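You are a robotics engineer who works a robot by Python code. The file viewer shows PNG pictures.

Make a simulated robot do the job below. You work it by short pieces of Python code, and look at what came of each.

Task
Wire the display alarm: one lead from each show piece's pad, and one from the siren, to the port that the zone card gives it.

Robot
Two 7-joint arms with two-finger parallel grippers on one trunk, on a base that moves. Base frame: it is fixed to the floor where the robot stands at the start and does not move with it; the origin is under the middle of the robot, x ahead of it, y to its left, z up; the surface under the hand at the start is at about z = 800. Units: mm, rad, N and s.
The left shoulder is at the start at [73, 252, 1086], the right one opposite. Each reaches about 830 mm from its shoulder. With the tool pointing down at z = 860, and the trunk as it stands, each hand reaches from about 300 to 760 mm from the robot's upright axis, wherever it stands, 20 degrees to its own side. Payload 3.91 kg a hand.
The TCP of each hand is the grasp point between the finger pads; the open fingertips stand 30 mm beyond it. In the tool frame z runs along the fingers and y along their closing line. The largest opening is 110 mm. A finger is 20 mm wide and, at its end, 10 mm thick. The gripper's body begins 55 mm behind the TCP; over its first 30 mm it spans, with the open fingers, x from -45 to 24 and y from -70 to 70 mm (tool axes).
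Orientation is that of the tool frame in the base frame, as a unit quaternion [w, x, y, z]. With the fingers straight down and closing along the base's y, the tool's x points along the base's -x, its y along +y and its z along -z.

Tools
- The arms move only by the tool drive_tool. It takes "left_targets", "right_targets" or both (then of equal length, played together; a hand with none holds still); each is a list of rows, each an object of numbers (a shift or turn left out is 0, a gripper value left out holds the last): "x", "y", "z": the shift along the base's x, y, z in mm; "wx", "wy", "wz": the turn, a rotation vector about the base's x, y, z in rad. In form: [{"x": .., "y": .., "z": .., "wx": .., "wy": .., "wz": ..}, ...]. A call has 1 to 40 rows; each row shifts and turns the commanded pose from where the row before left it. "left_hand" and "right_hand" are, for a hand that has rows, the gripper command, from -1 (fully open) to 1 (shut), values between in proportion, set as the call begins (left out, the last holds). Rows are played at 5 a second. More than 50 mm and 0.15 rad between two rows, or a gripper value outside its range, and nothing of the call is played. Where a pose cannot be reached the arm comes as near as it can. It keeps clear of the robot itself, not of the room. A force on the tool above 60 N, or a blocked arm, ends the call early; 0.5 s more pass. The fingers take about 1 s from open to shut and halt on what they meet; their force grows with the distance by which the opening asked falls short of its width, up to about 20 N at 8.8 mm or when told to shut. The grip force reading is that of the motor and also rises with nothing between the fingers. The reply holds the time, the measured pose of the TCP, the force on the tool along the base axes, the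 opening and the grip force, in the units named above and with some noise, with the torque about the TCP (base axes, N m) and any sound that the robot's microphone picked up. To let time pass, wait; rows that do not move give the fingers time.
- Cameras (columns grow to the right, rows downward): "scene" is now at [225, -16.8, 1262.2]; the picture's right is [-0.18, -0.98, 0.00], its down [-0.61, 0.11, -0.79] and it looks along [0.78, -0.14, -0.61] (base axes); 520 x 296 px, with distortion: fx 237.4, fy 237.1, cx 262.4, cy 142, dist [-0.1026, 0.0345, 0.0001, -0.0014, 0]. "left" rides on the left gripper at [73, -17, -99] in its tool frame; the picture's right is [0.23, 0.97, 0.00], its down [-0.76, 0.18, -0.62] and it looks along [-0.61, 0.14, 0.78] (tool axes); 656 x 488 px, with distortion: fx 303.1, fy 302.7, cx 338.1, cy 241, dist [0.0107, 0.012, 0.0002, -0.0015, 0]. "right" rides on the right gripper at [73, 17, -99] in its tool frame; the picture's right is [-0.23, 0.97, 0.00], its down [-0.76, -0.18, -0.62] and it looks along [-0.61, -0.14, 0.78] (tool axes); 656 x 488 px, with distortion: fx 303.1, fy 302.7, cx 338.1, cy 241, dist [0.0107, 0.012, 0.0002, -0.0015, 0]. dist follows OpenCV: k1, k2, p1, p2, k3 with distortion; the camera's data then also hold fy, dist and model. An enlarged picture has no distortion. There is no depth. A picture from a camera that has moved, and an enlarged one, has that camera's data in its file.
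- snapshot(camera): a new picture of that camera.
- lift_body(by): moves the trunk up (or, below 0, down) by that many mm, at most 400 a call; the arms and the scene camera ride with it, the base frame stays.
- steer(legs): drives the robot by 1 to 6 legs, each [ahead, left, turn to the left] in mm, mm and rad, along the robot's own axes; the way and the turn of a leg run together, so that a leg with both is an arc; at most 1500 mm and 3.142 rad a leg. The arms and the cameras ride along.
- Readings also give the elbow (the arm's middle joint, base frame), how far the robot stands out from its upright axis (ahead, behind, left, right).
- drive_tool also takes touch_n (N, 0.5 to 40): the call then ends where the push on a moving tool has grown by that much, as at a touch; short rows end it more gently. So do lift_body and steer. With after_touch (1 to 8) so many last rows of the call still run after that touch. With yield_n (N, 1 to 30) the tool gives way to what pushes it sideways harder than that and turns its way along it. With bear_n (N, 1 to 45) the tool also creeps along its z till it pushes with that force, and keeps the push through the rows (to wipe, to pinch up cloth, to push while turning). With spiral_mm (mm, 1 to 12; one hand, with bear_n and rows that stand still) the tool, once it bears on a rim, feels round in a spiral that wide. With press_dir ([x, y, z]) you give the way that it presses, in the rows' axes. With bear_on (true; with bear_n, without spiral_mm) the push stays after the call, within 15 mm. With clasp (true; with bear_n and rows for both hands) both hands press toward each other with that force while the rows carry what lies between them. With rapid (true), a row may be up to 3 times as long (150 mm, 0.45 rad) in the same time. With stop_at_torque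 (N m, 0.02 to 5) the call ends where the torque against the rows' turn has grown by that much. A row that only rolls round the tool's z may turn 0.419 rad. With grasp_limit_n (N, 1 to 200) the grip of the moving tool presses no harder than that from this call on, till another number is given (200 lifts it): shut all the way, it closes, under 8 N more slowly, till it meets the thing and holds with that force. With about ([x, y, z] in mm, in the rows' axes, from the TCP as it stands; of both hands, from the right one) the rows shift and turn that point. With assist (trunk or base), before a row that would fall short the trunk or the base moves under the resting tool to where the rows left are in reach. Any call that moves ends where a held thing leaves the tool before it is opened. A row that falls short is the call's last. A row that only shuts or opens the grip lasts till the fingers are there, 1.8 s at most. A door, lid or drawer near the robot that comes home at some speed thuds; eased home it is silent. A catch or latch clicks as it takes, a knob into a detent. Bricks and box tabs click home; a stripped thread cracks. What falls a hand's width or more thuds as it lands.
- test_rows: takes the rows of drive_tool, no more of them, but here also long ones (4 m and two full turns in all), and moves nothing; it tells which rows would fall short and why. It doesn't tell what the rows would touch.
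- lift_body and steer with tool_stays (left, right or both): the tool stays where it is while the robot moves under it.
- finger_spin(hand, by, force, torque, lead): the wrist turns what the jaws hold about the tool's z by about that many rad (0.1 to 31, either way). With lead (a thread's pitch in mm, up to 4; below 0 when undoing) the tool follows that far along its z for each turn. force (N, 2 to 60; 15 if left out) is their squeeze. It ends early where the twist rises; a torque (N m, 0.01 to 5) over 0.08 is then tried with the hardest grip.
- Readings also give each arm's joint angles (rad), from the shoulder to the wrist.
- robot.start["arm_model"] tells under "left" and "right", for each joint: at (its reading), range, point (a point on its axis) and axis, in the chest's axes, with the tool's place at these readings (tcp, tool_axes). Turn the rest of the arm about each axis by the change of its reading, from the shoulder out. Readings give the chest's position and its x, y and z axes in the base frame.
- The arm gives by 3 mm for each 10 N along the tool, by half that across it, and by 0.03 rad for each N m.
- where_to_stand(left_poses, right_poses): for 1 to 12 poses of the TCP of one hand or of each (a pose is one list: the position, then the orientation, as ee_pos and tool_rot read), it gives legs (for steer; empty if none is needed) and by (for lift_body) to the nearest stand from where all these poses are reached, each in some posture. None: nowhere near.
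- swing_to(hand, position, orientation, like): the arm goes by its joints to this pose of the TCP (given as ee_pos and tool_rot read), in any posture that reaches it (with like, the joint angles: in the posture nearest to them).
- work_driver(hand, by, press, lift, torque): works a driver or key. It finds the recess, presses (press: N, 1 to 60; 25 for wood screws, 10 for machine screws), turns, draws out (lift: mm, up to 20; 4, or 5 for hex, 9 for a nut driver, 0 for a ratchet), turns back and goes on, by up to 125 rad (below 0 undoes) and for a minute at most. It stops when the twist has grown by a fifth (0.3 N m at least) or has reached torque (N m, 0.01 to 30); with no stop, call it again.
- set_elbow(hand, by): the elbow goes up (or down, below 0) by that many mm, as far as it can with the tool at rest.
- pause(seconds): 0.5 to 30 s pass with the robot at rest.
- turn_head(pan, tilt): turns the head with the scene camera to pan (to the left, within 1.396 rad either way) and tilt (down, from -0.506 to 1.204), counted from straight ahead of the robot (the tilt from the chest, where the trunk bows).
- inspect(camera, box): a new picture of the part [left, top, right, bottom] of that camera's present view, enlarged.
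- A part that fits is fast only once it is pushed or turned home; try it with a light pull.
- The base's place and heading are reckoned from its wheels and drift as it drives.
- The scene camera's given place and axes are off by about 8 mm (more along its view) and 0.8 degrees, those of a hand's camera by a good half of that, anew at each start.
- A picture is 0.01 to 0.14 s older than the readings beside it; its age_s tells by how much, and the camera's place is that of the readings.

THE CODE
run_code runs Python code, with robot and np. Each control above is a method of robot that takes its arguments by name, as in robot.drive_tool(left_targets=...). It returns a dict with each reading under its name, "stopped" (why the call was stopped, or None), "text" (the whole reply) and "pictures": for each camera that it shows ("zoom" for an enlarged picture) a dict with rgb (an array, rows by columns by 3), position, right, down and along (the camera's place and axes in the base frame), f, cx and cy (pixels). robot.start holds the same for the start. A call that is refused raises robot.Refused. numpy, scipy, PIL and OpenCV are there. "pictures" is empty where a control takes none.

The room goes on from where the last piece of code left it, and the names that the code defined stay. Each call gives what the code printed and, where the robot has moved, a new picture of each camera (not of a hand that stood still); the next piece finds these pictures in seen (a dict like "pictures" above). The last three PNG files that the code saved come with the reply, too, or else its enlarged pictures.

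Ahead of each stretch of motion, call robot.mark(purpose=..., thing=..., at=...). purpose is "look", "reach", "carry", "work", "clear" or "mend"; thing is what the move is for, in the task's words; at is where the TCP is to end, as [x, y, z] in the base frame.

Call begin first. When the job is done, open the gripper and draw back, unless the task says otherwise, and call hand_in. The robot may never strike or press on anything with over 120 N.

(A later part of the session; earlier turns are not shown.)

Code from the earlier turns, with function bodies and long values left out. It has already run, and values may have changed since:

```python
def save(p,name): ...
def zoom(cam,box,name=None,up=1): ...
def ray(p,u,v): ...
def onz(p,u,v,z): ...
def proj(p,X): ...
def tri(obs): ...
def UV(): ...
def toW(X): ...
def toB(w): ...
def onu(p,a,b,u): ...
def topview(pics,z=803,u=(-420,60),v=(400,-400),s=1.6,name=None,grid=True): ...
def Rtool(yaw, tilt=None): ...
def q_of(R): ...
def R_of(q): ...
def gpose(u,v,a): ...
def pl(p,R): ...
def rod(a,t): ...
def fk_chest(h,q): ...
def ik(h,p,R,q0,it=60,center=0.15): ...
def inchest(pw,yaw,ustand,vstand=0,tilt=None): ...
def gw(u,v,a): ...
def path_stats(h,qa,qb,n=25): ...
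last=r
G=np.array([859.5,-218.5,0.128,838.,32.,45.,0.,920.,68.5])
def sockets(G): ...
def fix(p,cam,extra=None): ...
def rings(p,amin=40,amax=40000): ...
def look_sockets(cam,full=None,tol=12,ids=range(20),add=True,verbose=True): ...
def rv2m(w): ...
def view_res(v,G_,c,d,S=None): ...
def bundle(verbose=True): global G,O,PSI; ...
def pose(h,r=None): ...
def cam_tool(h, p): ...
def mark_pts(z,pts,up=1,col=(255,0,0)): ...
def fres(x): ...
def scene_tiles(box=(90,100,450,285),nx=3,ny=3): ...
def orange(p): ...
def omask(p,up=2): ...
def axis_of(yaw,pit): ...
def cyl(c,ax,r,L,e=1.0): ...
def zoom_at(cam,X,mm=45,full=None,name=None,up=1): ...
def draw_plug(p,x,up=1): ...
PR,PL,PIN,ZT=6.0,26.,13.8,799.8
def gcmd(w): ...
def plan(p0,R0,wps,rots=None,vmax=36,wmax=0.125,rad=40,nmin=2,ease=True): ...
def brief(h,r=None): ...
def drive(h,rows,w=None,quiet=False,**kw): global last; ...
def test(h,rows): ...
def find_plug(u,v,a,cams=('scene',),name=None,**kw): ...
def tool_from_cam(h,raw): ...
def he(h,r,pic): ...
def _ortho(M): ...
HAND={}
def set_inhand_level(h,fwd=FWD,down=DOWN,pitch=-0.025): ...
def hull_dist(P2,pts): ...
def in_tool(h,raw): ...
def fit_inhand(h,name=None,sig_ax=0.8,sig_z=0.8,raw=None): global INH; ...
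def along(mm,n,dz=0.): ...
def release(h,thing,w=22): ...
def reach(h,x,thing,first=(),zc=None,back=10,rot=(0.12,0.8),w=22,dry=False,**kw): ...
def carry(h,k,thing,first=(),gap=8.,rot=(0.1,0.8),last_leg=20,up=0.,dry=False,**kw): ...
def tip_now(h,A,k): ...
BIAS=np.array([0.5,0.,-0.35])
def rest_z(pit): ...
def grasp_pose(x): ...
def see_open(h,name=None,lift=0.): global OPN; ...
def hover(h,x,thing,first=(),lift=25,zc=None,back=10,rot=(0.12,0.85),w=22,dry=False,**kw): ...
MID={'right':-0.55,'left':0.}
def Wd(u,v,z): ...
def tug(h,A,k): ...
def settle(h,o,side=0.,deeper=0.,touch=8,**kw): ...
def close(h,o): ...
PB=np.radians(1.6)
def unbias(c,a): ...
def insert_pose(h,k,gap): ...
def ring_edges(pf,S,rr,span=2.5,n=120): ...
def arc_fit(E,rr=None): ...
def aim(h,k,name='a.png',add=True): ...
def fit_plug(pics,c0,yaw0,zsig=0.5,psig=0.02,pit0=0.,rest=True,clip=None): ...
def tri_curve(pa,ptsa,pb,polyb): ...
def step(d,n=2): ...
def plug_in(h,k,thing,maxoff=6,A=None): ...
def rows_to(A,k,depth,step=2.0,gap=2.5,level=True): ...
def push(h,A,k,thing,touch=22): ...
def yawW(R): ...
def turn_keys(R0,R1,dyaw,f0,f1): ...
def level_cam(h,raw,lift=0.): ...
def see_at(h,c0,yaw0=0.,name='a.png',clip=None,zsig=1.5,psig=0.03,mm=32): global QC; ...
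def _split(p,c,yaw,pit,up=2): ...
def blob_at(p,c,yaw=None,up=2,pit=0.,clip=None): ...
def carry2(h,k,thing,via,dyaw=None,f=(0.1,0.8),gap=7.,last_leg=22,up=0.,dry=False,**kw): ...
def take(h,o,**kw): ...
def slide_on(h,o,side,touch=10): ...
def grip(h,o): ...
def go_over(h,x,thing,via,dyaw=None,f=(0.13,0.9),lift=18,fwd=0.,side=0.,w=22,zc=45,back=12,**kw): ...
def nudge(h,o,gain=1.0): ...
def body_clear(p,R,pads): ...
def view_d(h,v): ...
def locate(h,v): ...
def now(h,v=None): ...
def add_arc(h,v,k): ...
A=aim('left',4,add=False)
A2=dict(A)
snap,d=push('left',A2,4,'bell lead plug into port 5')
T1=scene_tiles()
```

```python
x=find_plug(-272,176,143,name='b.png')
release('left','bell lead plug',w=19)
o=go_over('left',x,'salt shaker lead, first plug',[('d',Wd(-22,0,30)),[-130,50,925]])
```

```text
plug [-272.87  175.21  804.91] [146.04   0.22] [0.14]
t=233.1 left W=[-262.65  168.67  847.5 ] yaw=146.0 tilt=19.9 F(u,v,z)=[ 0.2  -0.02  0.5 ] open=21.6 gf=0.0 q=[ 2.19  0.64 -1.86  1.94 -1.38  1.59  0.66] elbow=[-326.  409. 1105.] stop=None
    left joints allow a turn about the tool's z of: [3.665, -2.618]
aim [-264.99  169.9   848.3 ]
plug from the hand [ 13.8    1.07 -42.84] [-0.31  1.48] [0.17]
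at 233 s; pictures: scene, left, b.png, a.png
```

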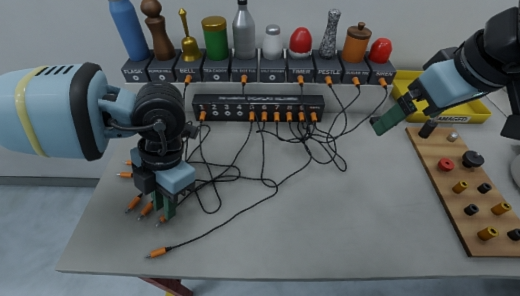

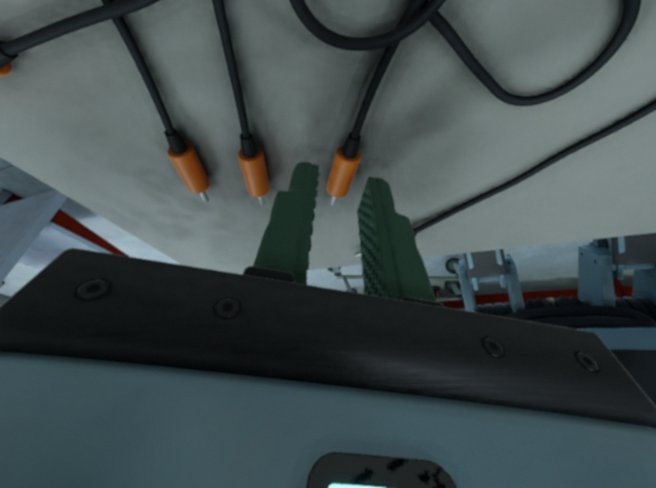

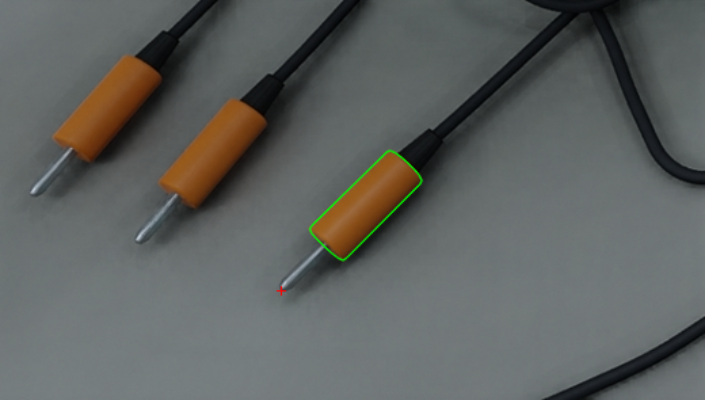

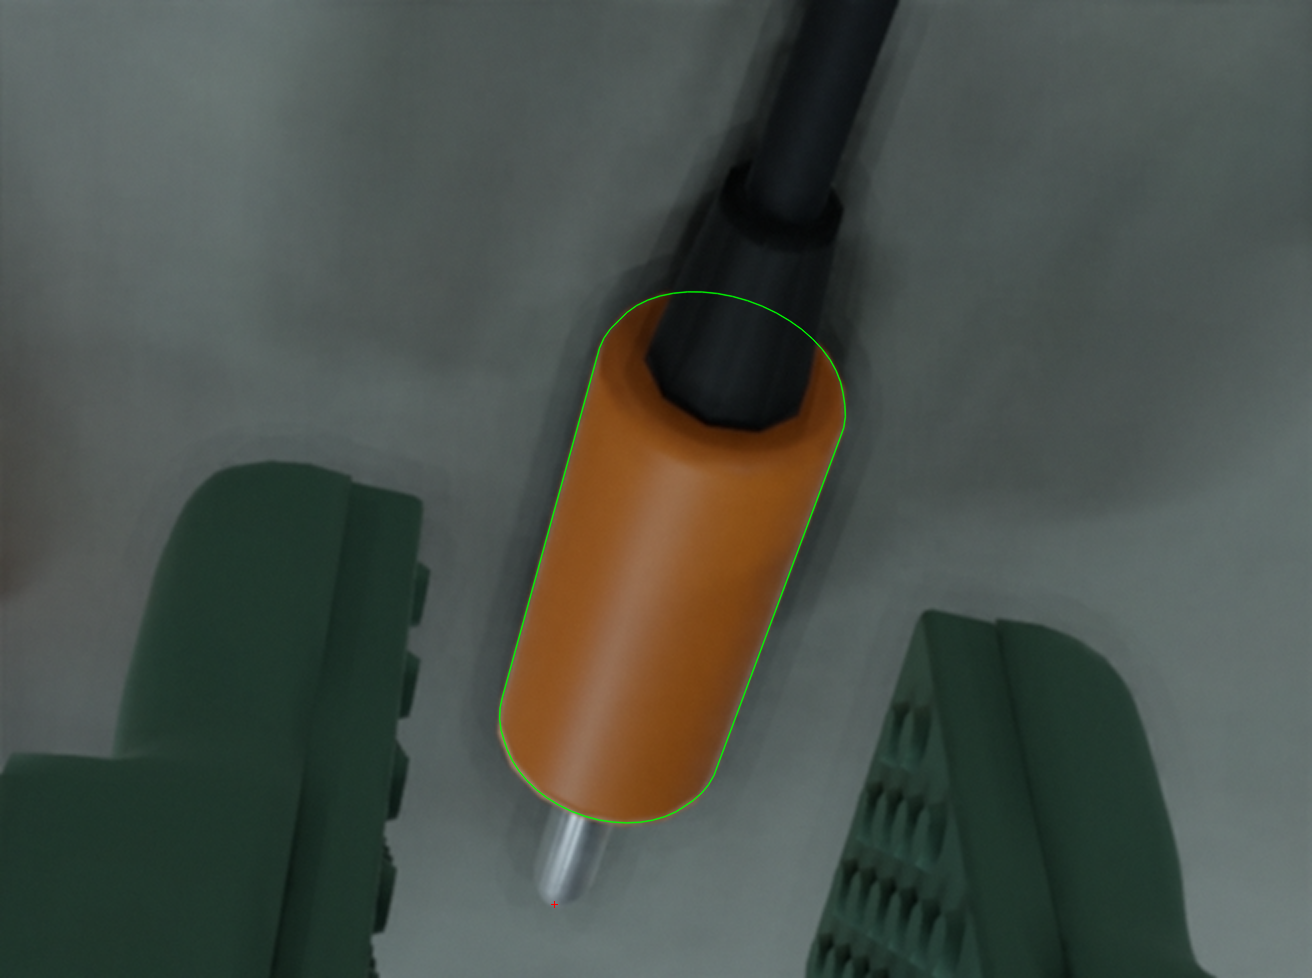

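```python
ok=take('left',o); print(ok)
```

```text
t=234.2 left W=[-266.78  171.33  831.  ] yaw=145.2 tilt=19.6 F(u,v,z)=[ 0.52 -0.76  0.6 ] open=21.6 gf=0.1 q=[ 2.16  0.64 -1.88  1.95 -1.42  1.57  0.66] elbow=[-325.  409. 1095.] stop=None
    left joints allow a turn about the tool's z of: [3.665, -2.443]
plug from the hand [  7.27   0.6  -26.15] [0.65 0.04] [0.24]
NOT CLOSED
False
at 234 s; pictures: scene, left, a.png
```

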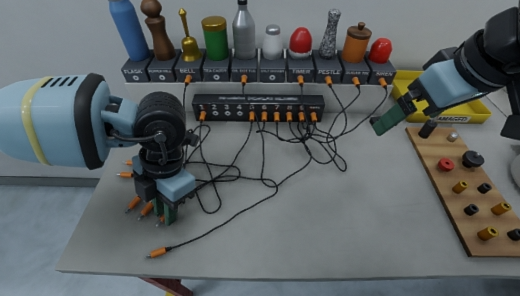

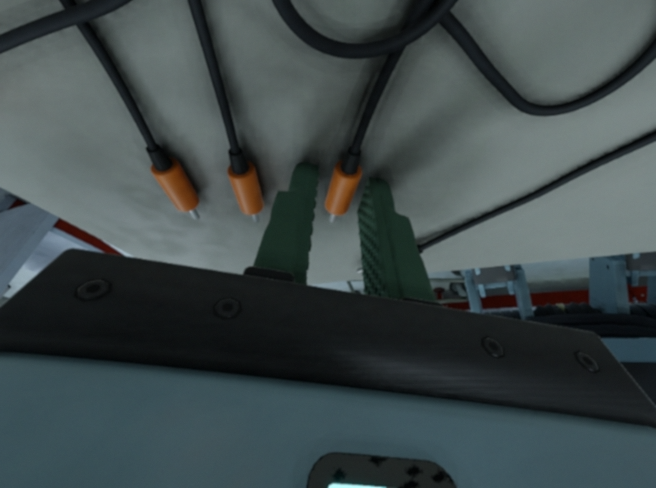

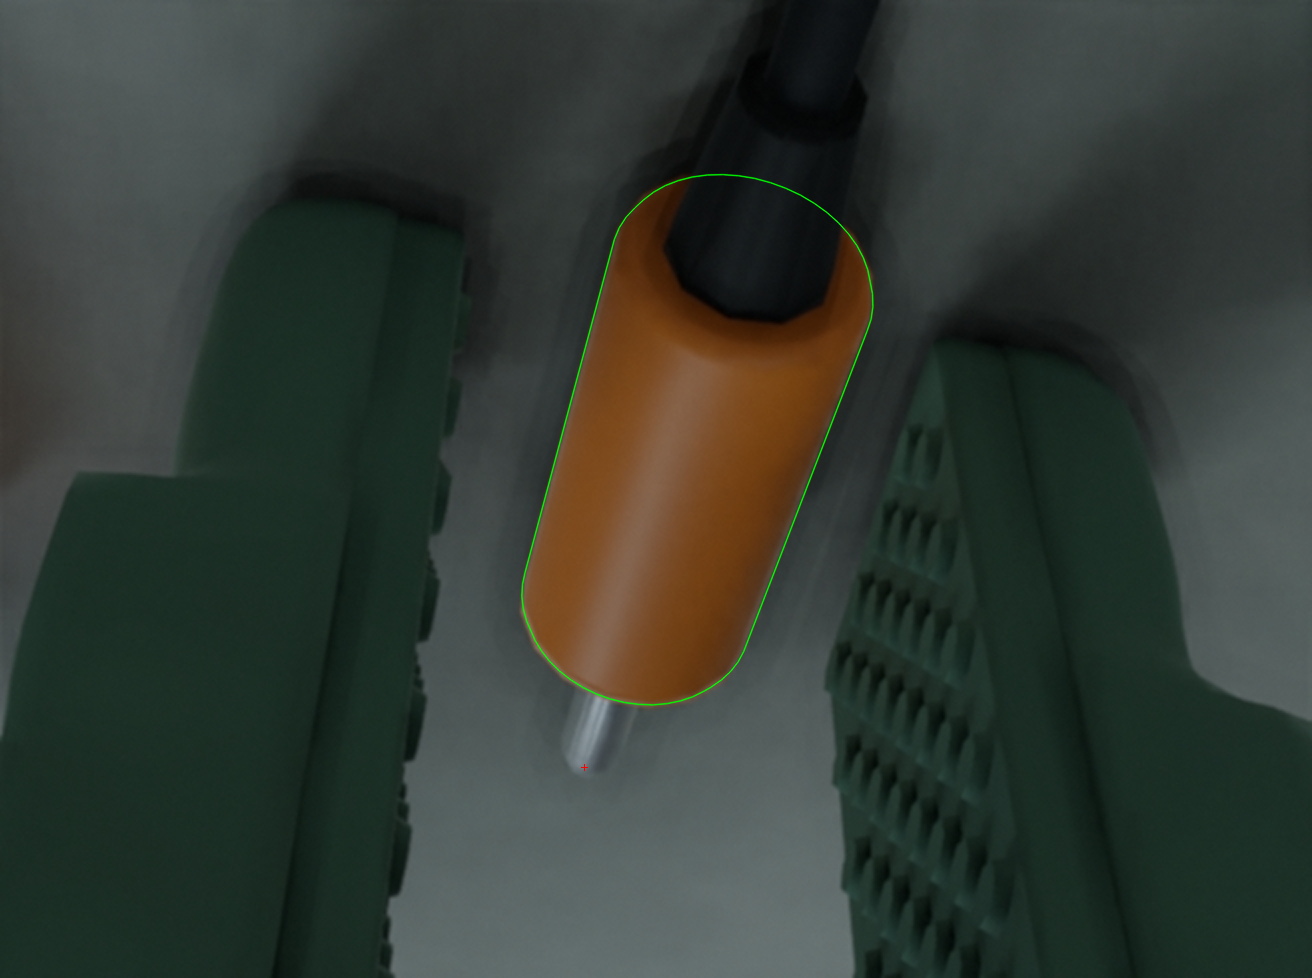

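```python
o=see_at('left',[7.3,0.6,-26.1],psig=0.06)
o=nudge('left',o,gain=0.8); ok=grip('left',o); print(ok)
```

```text
plug from the hand [  7.59   0.64 -26.47] [0.6  0.49] [0.23]
plug from the hand [  7.48   0.49 -26.25] [ 0.64 -0.1 ] [0.23]
NOT CLOSED
False
at 235 s; pictures: scene, a.png
```

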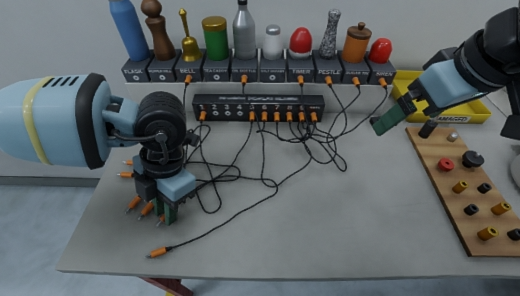

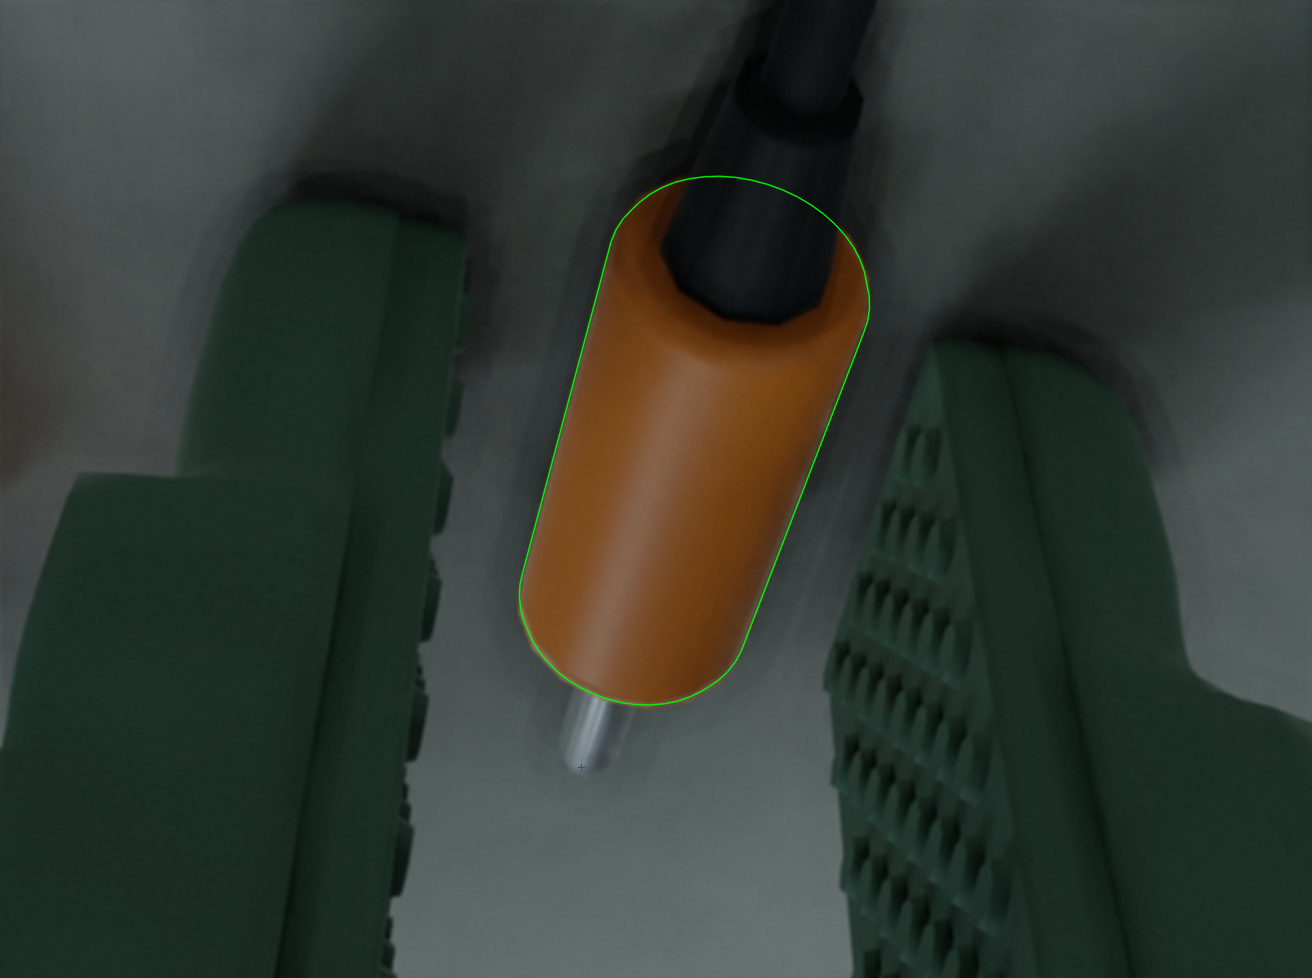

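```python
close('left',o); print(last['left_opening'])
HAND['left']=fit_inhand('left','b.png')
p_,R_=insert_pose('left',3,-PIN); print(toW(p_), body_clear(p_,R_,[12,14]))
```

```text
t=235.2 left W=[-265.75  169.71  831.9 ] yaw=145.1 tilt=20.0 F(u,v,z)=[-2.35 -0.35  5.8 ] open=10.7 gf=20.4 q=[ 2.16  0.64 -1.88  1.94 -1.41  1.57  0.65] elbow=[-319.  409. 1096.] stop=None
    left joints allow a turn about the tool's z of: [3.665, -2.443]
10.7
in hand [  8.33  -0.43 -26.47] [-1.24  2.76] tip [ 35.09  -1.01 -25.19] n 177 med 0.036
[-21.28  48.25 856.39] [49.8, 4.3]
at 235 s; pictures: scene, left, b.png
```

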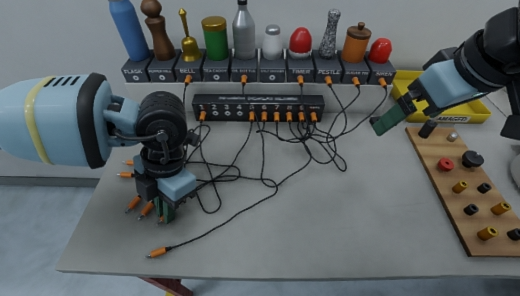

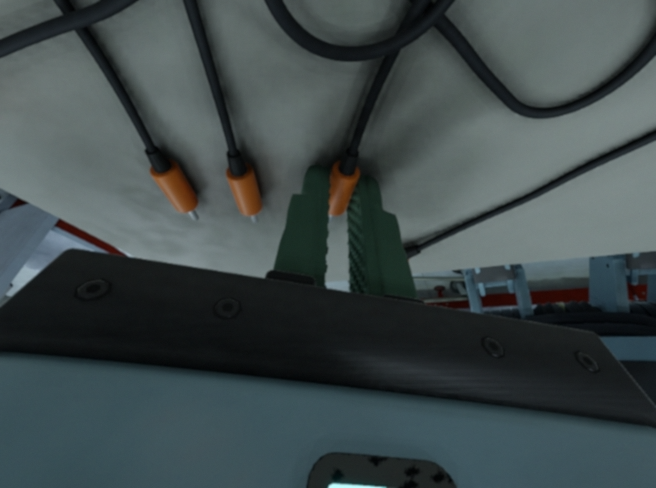

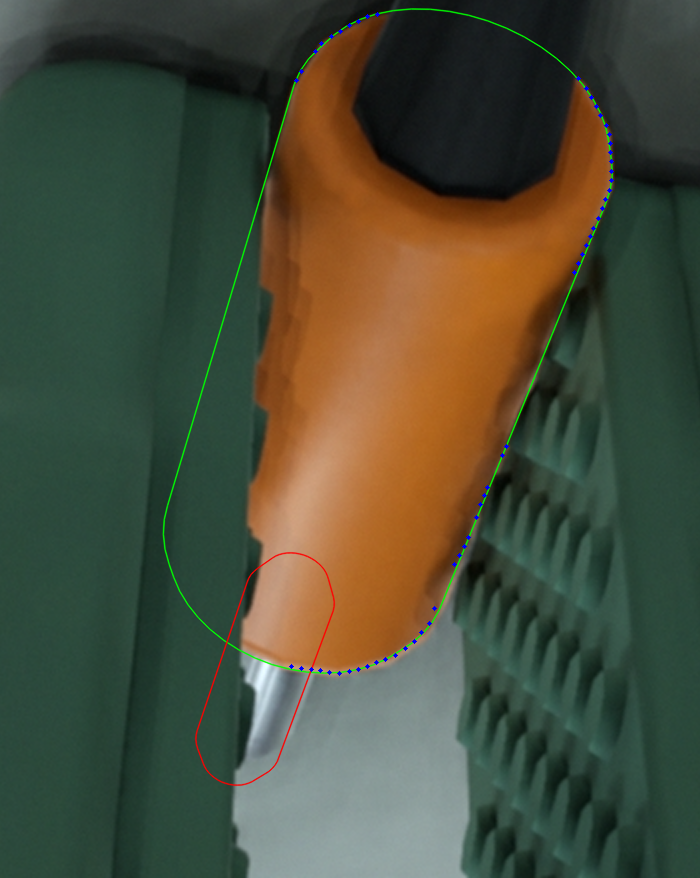

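```python
ok=carry2('left',3,'salt shaker lead, first plug to port 4',[('d',Wd(0,0,42)),[-190,118,885],[-105,66,870]],dyaw=np.radians(-145),f=(0.1,0.78))
if ok:
    A=aim('left',3)
    zoom_at('left',sockets(G)[3],35,name='b.png',up=1.5)
```

```text
t=240.9 left W=[-41.16  49.79 856.2 ] yaw=1.2 tilt=18.8 F(u,v,z)=[-0.47  1.26  0.5 ] open=10.7 gf=20.1 q=[ 2.16  0.27 -1.83  1.36 -1.77  1.21 -1.98] elbow=[-278.  295. 1103.] stop=None
    left joints allow a turn about the tool's z of: [1.047, -5.411]
aim [-43.08  48.25 856.39]
arc [0. 0.] 14
in hand [  8.73  -0.24 -26.91] [-0.09  2.99] tip [ 35.49  -0.29 -25.52] n 165 med 0.027
view corr [ 3.33 -1.92  0.09] [-0.01  0.01  0.  ] rms 0.001 n 1
tip-socket [-6.38  4.16 -1.12] axis yaw,pitch [1.22 0.18] rings [1]
at 241 s; pictures: scene, left, a.png, b.png
```

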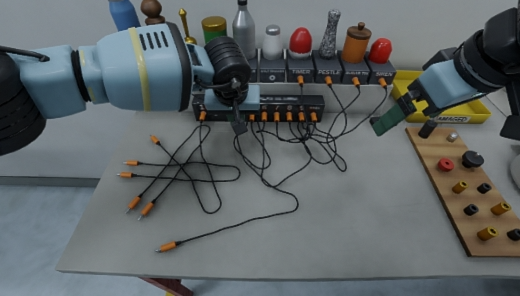

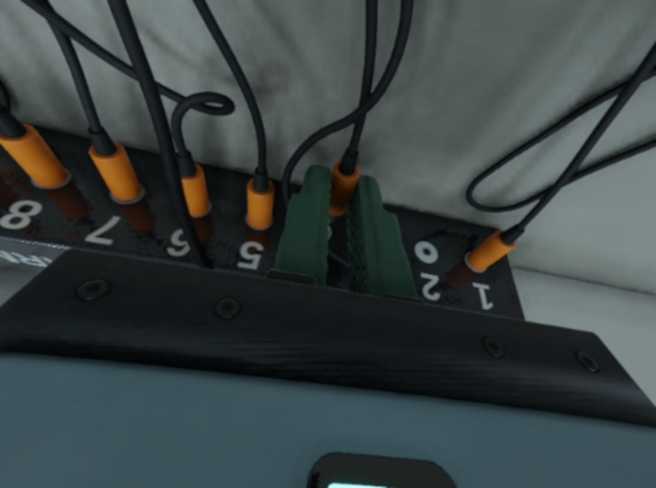

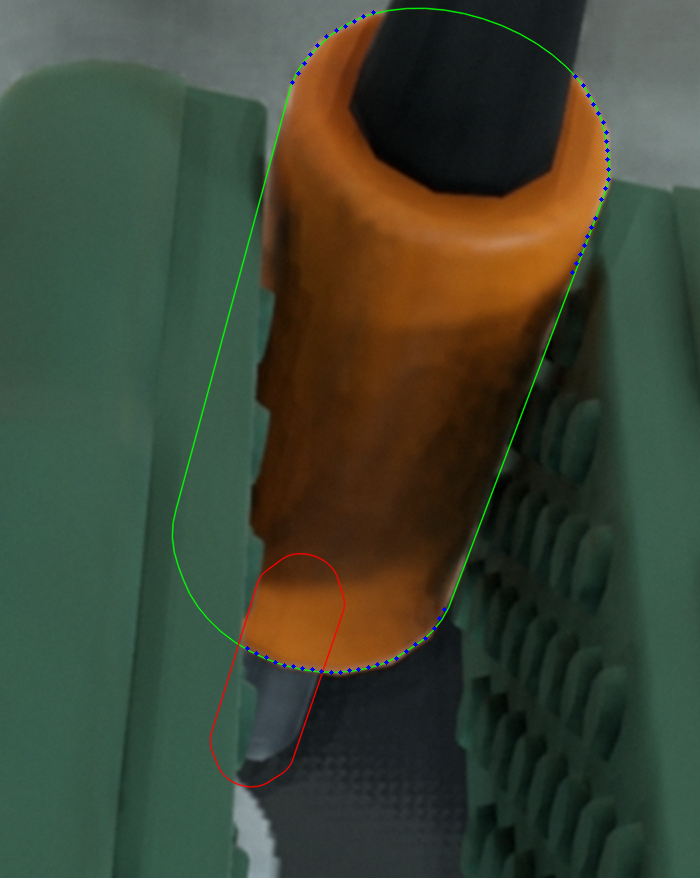

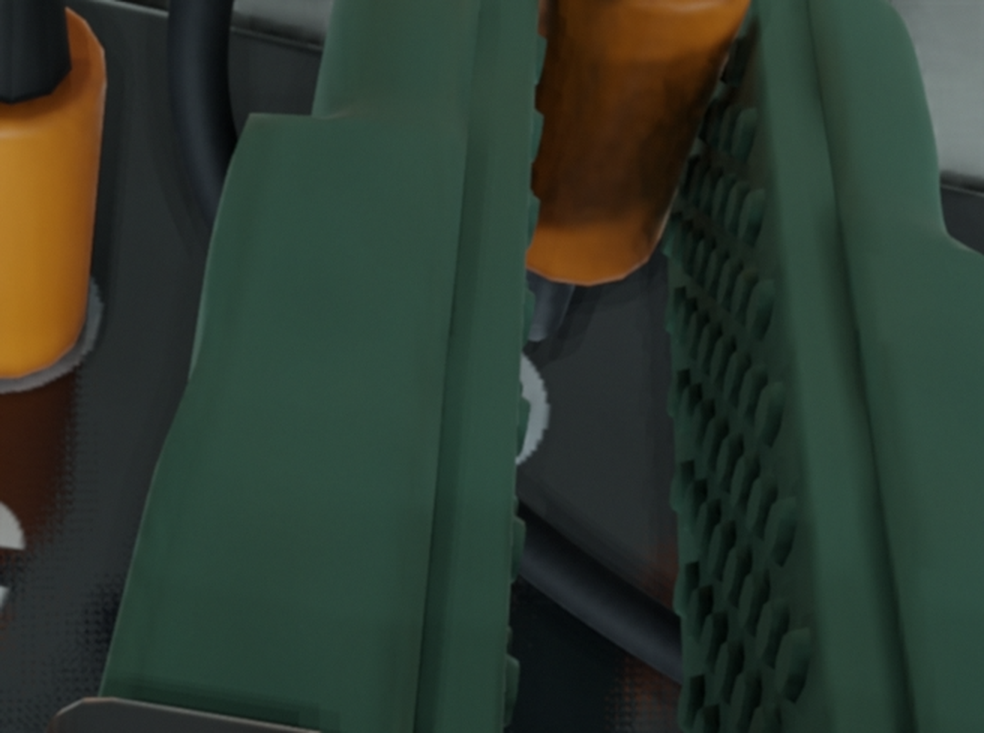

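```python
zoom('left',[200,60,480,320],'a.png',1.8)
zoom_at('scene',toB([-60,40,820]),110,name='b.png',up=2.4)
T1=scene_tiles(); topview(T1,z=803,u=(-400,60),v=(380,-180),s=2.2,name='c.png');
```

```text
at 241 s; pictures: a.png, b.png, c.png
```

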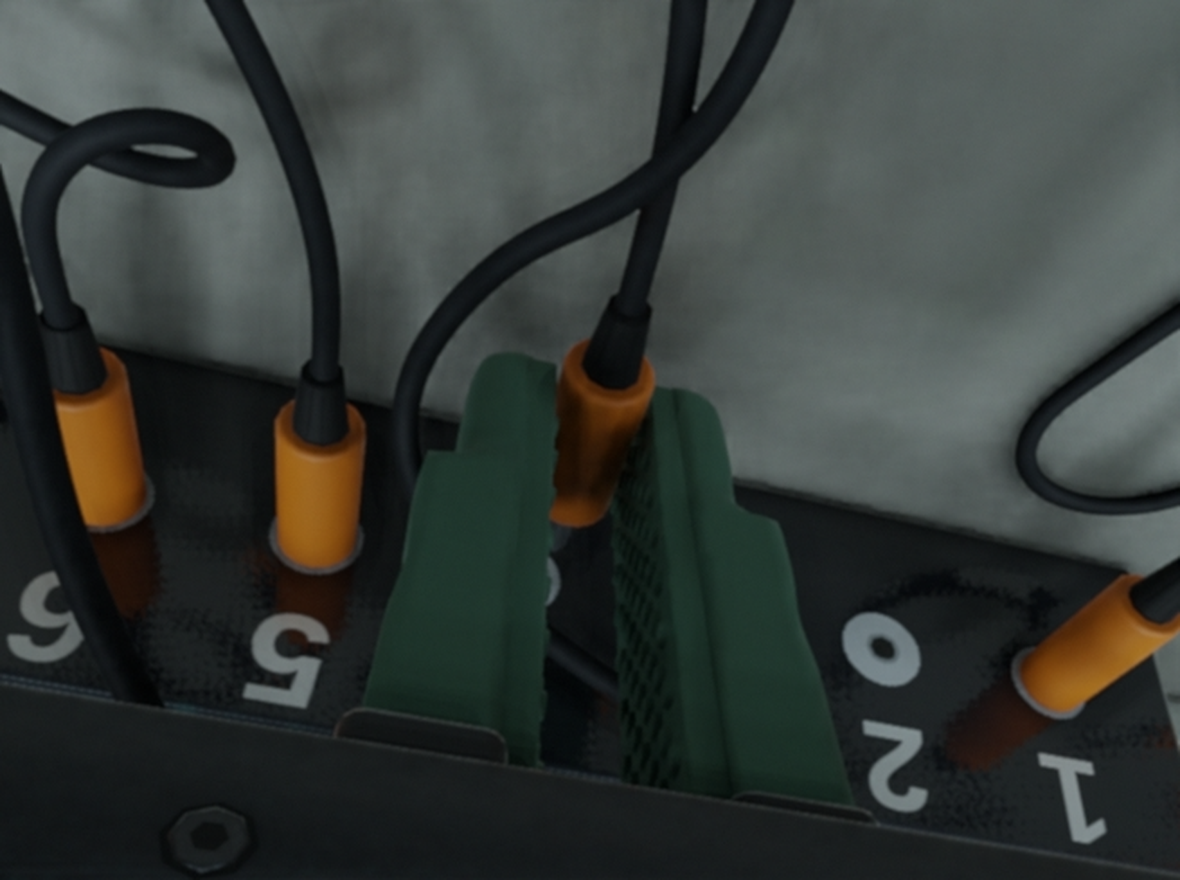

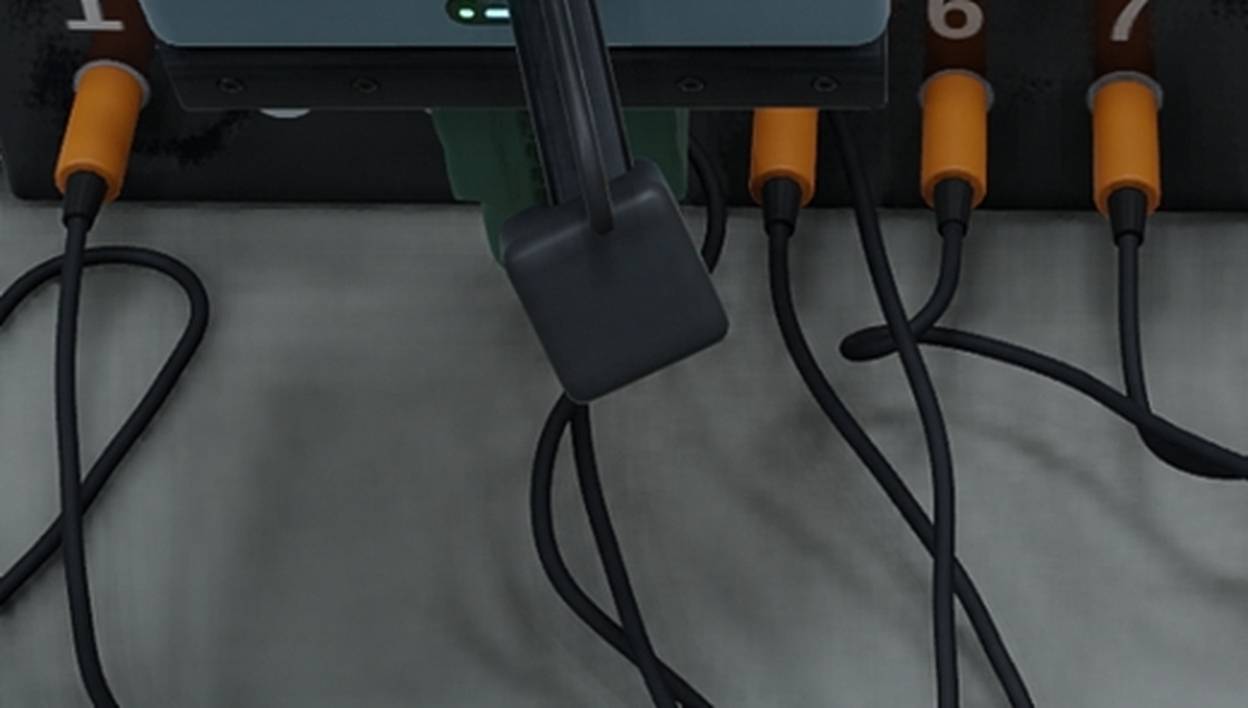

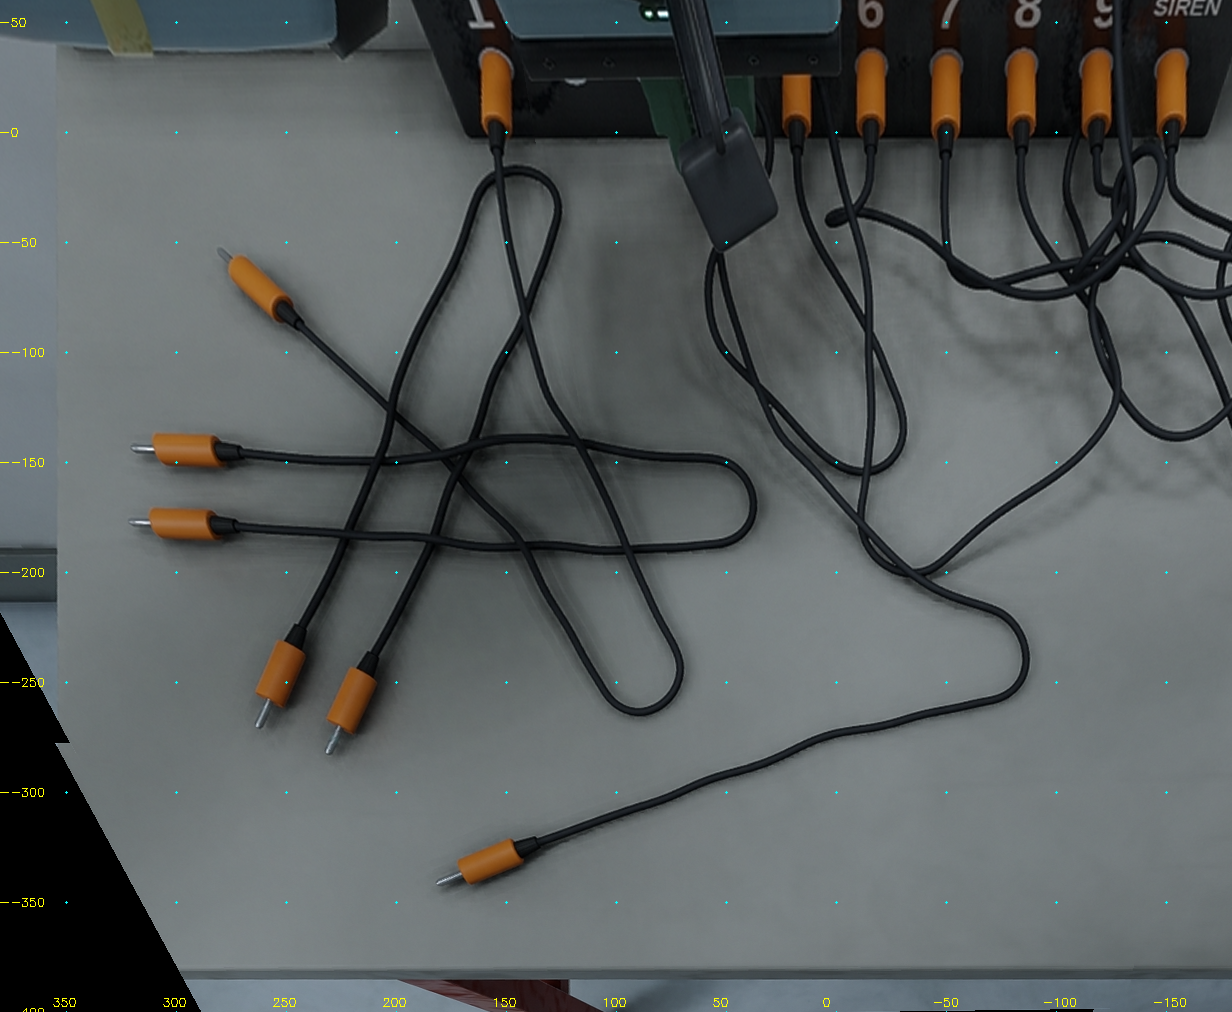

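```python
def plug_in2(h,k,thing,A=None,maxoff=6,zb=0.6):
    A=aim(h,k) if A is None else A
    def biased(A):
        B=dict(A); B['tip']=A['tip']-np.array([0,0,zb]); return B
    for i in range(2):
        B=biased(A); d=toW(B['tip'])-toW(sockets(G)[k])
        if A['n']<1 or np.hypot(d[1],d[2])>maxoff or not -15<d[0]<-1.5 or A['ax']@UV()[0]<np.cos(np.radians(8)): print('NOT PUSHED'); return A,False
        if np.hypot(d[1],d[2])<1.6: break
        drive(h,rows_to(B,k,-3.5,gap=3.5)[:2],quiet=True); A=aim(h,k,add=False)
    snap,d=push(h,biased(A),k,thing)
    if snap: d=tug(h,A,k); return A,True
    print('NO SNAP'); return A,False
A,ok=plug_in2('left',3,'salt shaker lead plug into port 4',A=A); print(ok)
zoom_at('left',sockets(G)[3],35,name='b.png',up=1.5);
```

```text
arc [-0.04 -0.14] 42
in hand [  8.71  -0.23 -26.94] [0.02 2.66] tip [ 35.48  -0.22 -25.7 ] n 159 med 0.029
view corr [ 4.22 -1.48 -0.06] [-0.01 -0.01  0.05] rms 0.015 n 2
tip-socket [-3.99  0.98  0.23] axis yaw,pitch [-0.03 -0.33] rings [1, 3]
t=243.6 left W=[-28.21  45.86 860.1 ] yaw=-0.2 tilt=18.3 F(u,v,z)=[-3.09  0.24  1.1 ] open=10.7 gf=20.3 q=[ 2.15  0.23 -1.81  1.27 -1.74  1.2  -2.06] elbow=[-276.  281. 1096.] stop=None
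    left joints allow a turn about the tool's z of: [0.873, -5.585]
tip-socket [6.58 0.05 0.68] rings 1
t=244.8 left W=[-19.48  46.61 857.6 ] yaw=-0.1 tilt=17.9 F(u,v,z)=[-16.18   3.78   2.  ] open=10.7 gf=19.7 q=[ 2.15  0.21 -1.81  1.21 -1.72  1.21 -2.1 ] elbow=[-276.  272. 1098.] stop=None
    left joints allow a turn about the tool's z of: [0.873, -5.236] | heard: snap
tip-socket [14.2   0.07  0.41] rings 1
pull 1.4 N []
tip-socket [13.4  -0.46  1.26] rings 1
True
at 246 s; pictures: scene, left, a.png, b.png
```

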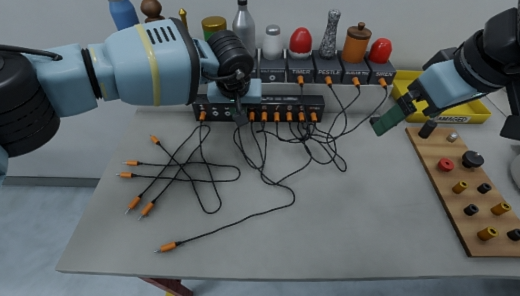

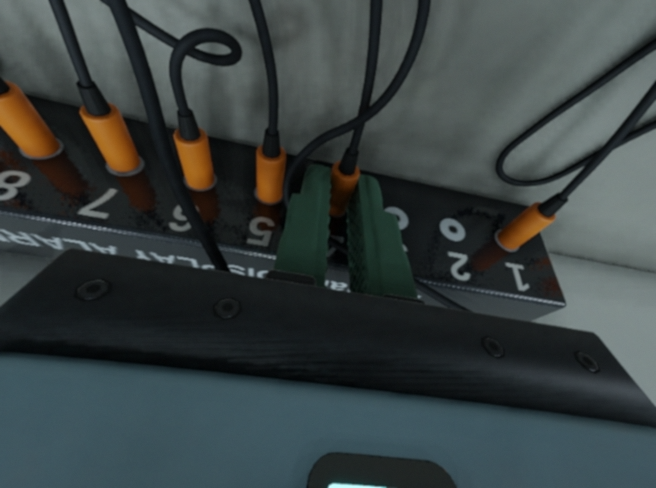

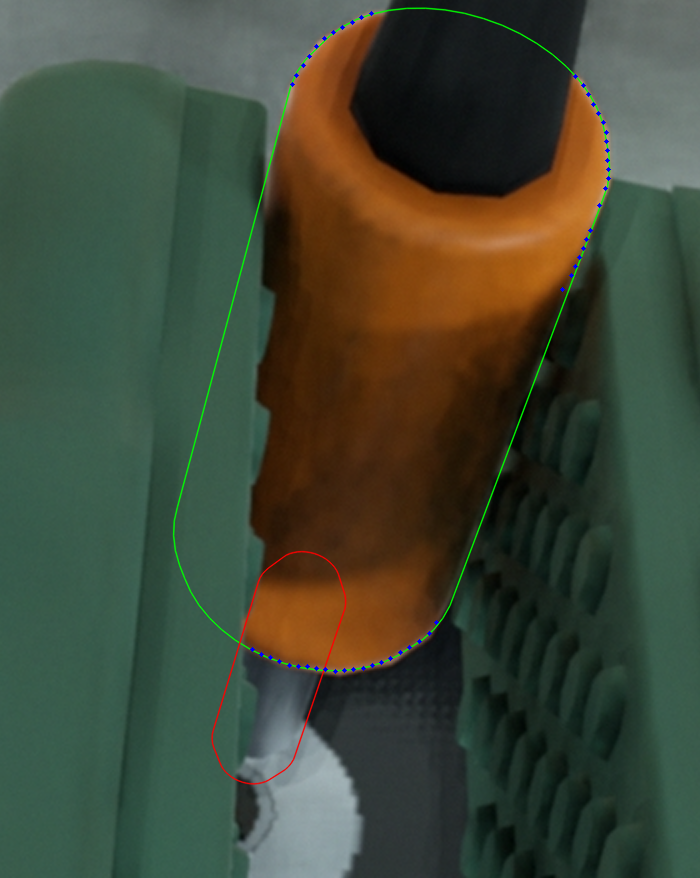

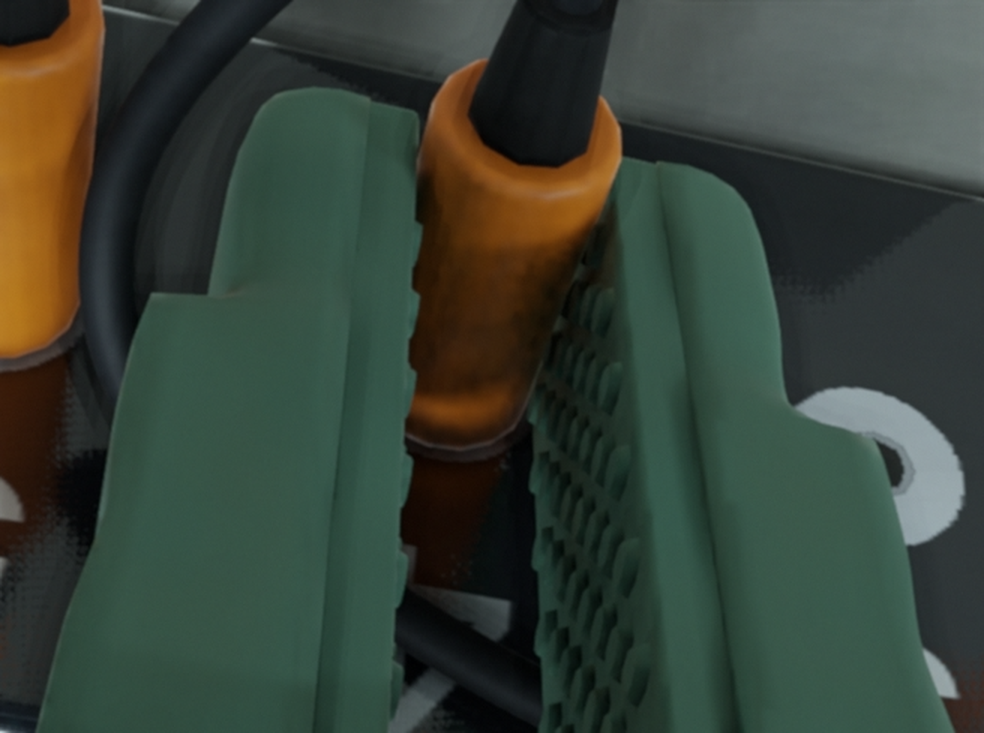

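```python
x=find_plug(-177,296,89,name='b.png')
release('left','salt shaker lead plug',w=19)
o=go_over('left',x,'flask lead, first plug',[('d',Wd(-20,0,34)),[-75,70,925],[-150,190,925]],w=21)
```

```text
plug [-179.45  294.01  805.64] [86.15 -4.69] [0.34]
t=250.4 left W=[-178.78  285.24  851.1 ] yaw=86.0 tilt=15.0 F(u,v,z)=[-0.12 -1.09  0.7 ] open=21.2 gf=0.0 q=[ 2.27  0.86 -1.94  1.89 -1.71  1.51 -0.63] elbow=[-370.  465. 1113.] stop=None
    left joints allow a turn about the tool's z of: [2.269, -3.665]
aim [-179.85  288.12  849.77]
plug from the hand [ 10.31   0.56 -43.25] [1.35 1.73] [0.18]
at 250 s; pictures: scene, left, b.png, a.png
```

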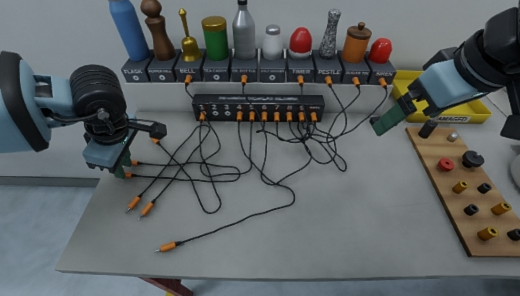

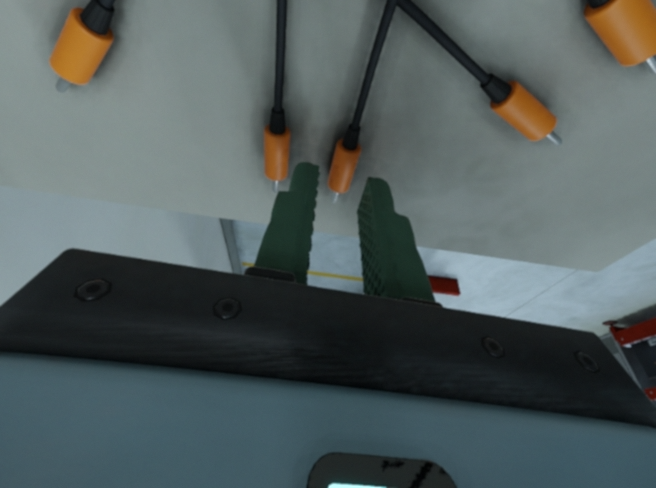

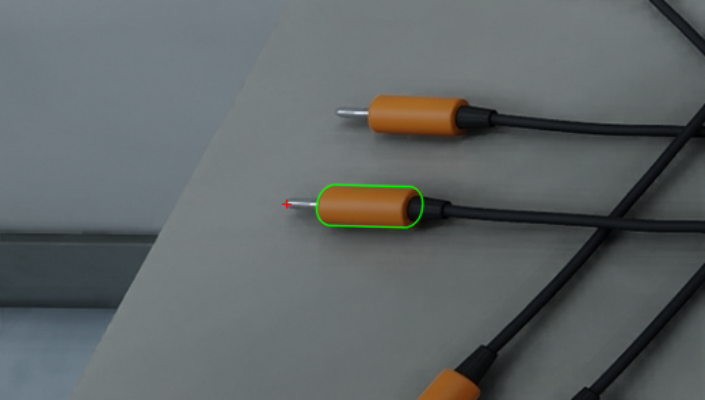

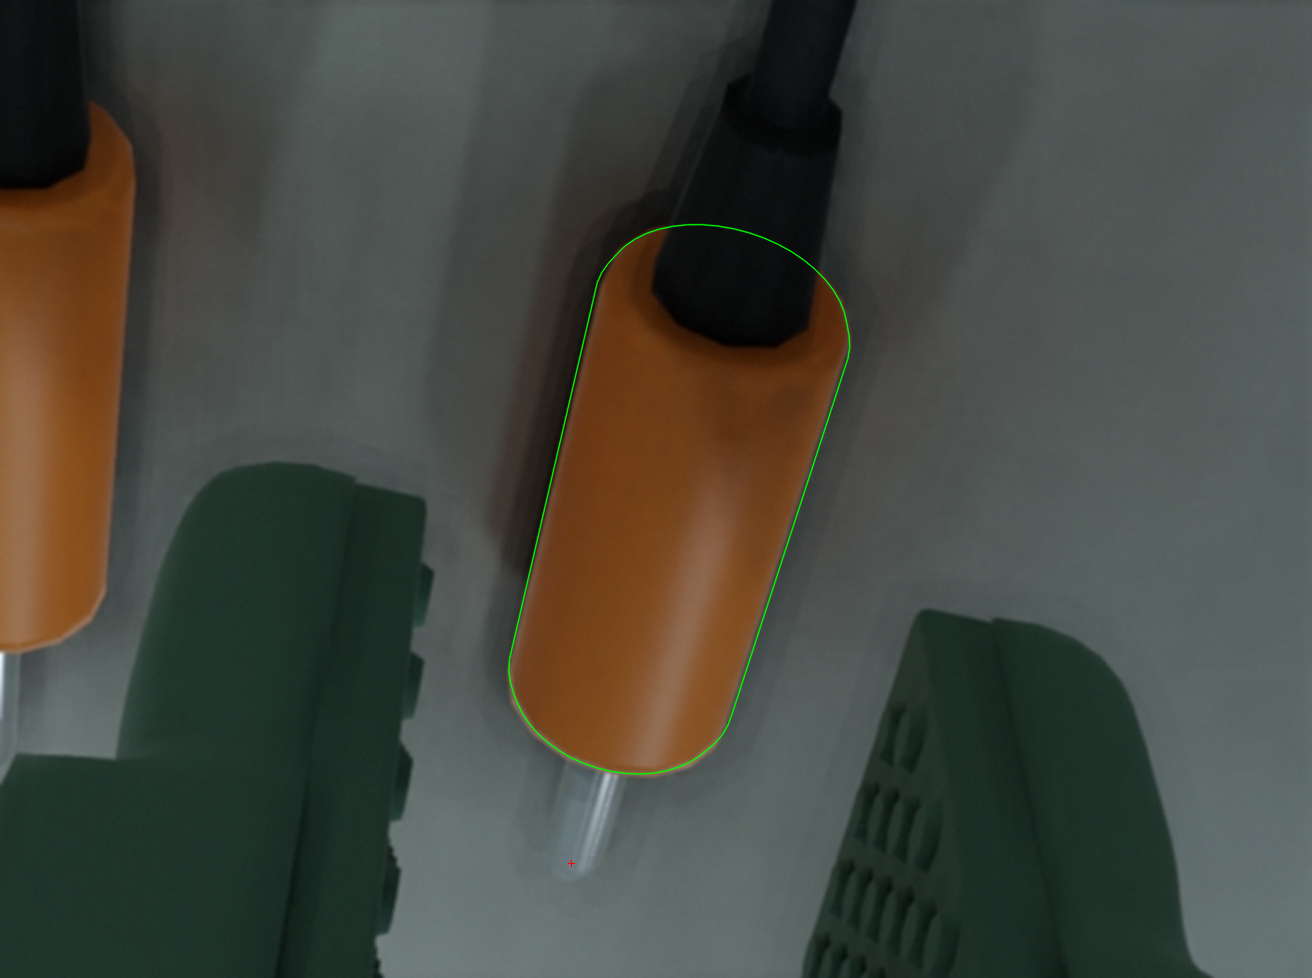

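```python
o=see_at('left',[10.3,0.5,-43.2],psig=0.12,zsig=2.5)
print(MID, BIAS, PB)
zoom_at('scene',toB([-30,110,840]),120,name='b.png',up=2.4);
```

```text
plug from the hand [ 11.68   0.79 -44.76] [1.11 4.34] [0.16]
{'right': -0.55, 'left': 0.0} [ 0.5   0.   -0.35] 0.027925268031909273
at 250 s; pictures: a.png, b.png
```

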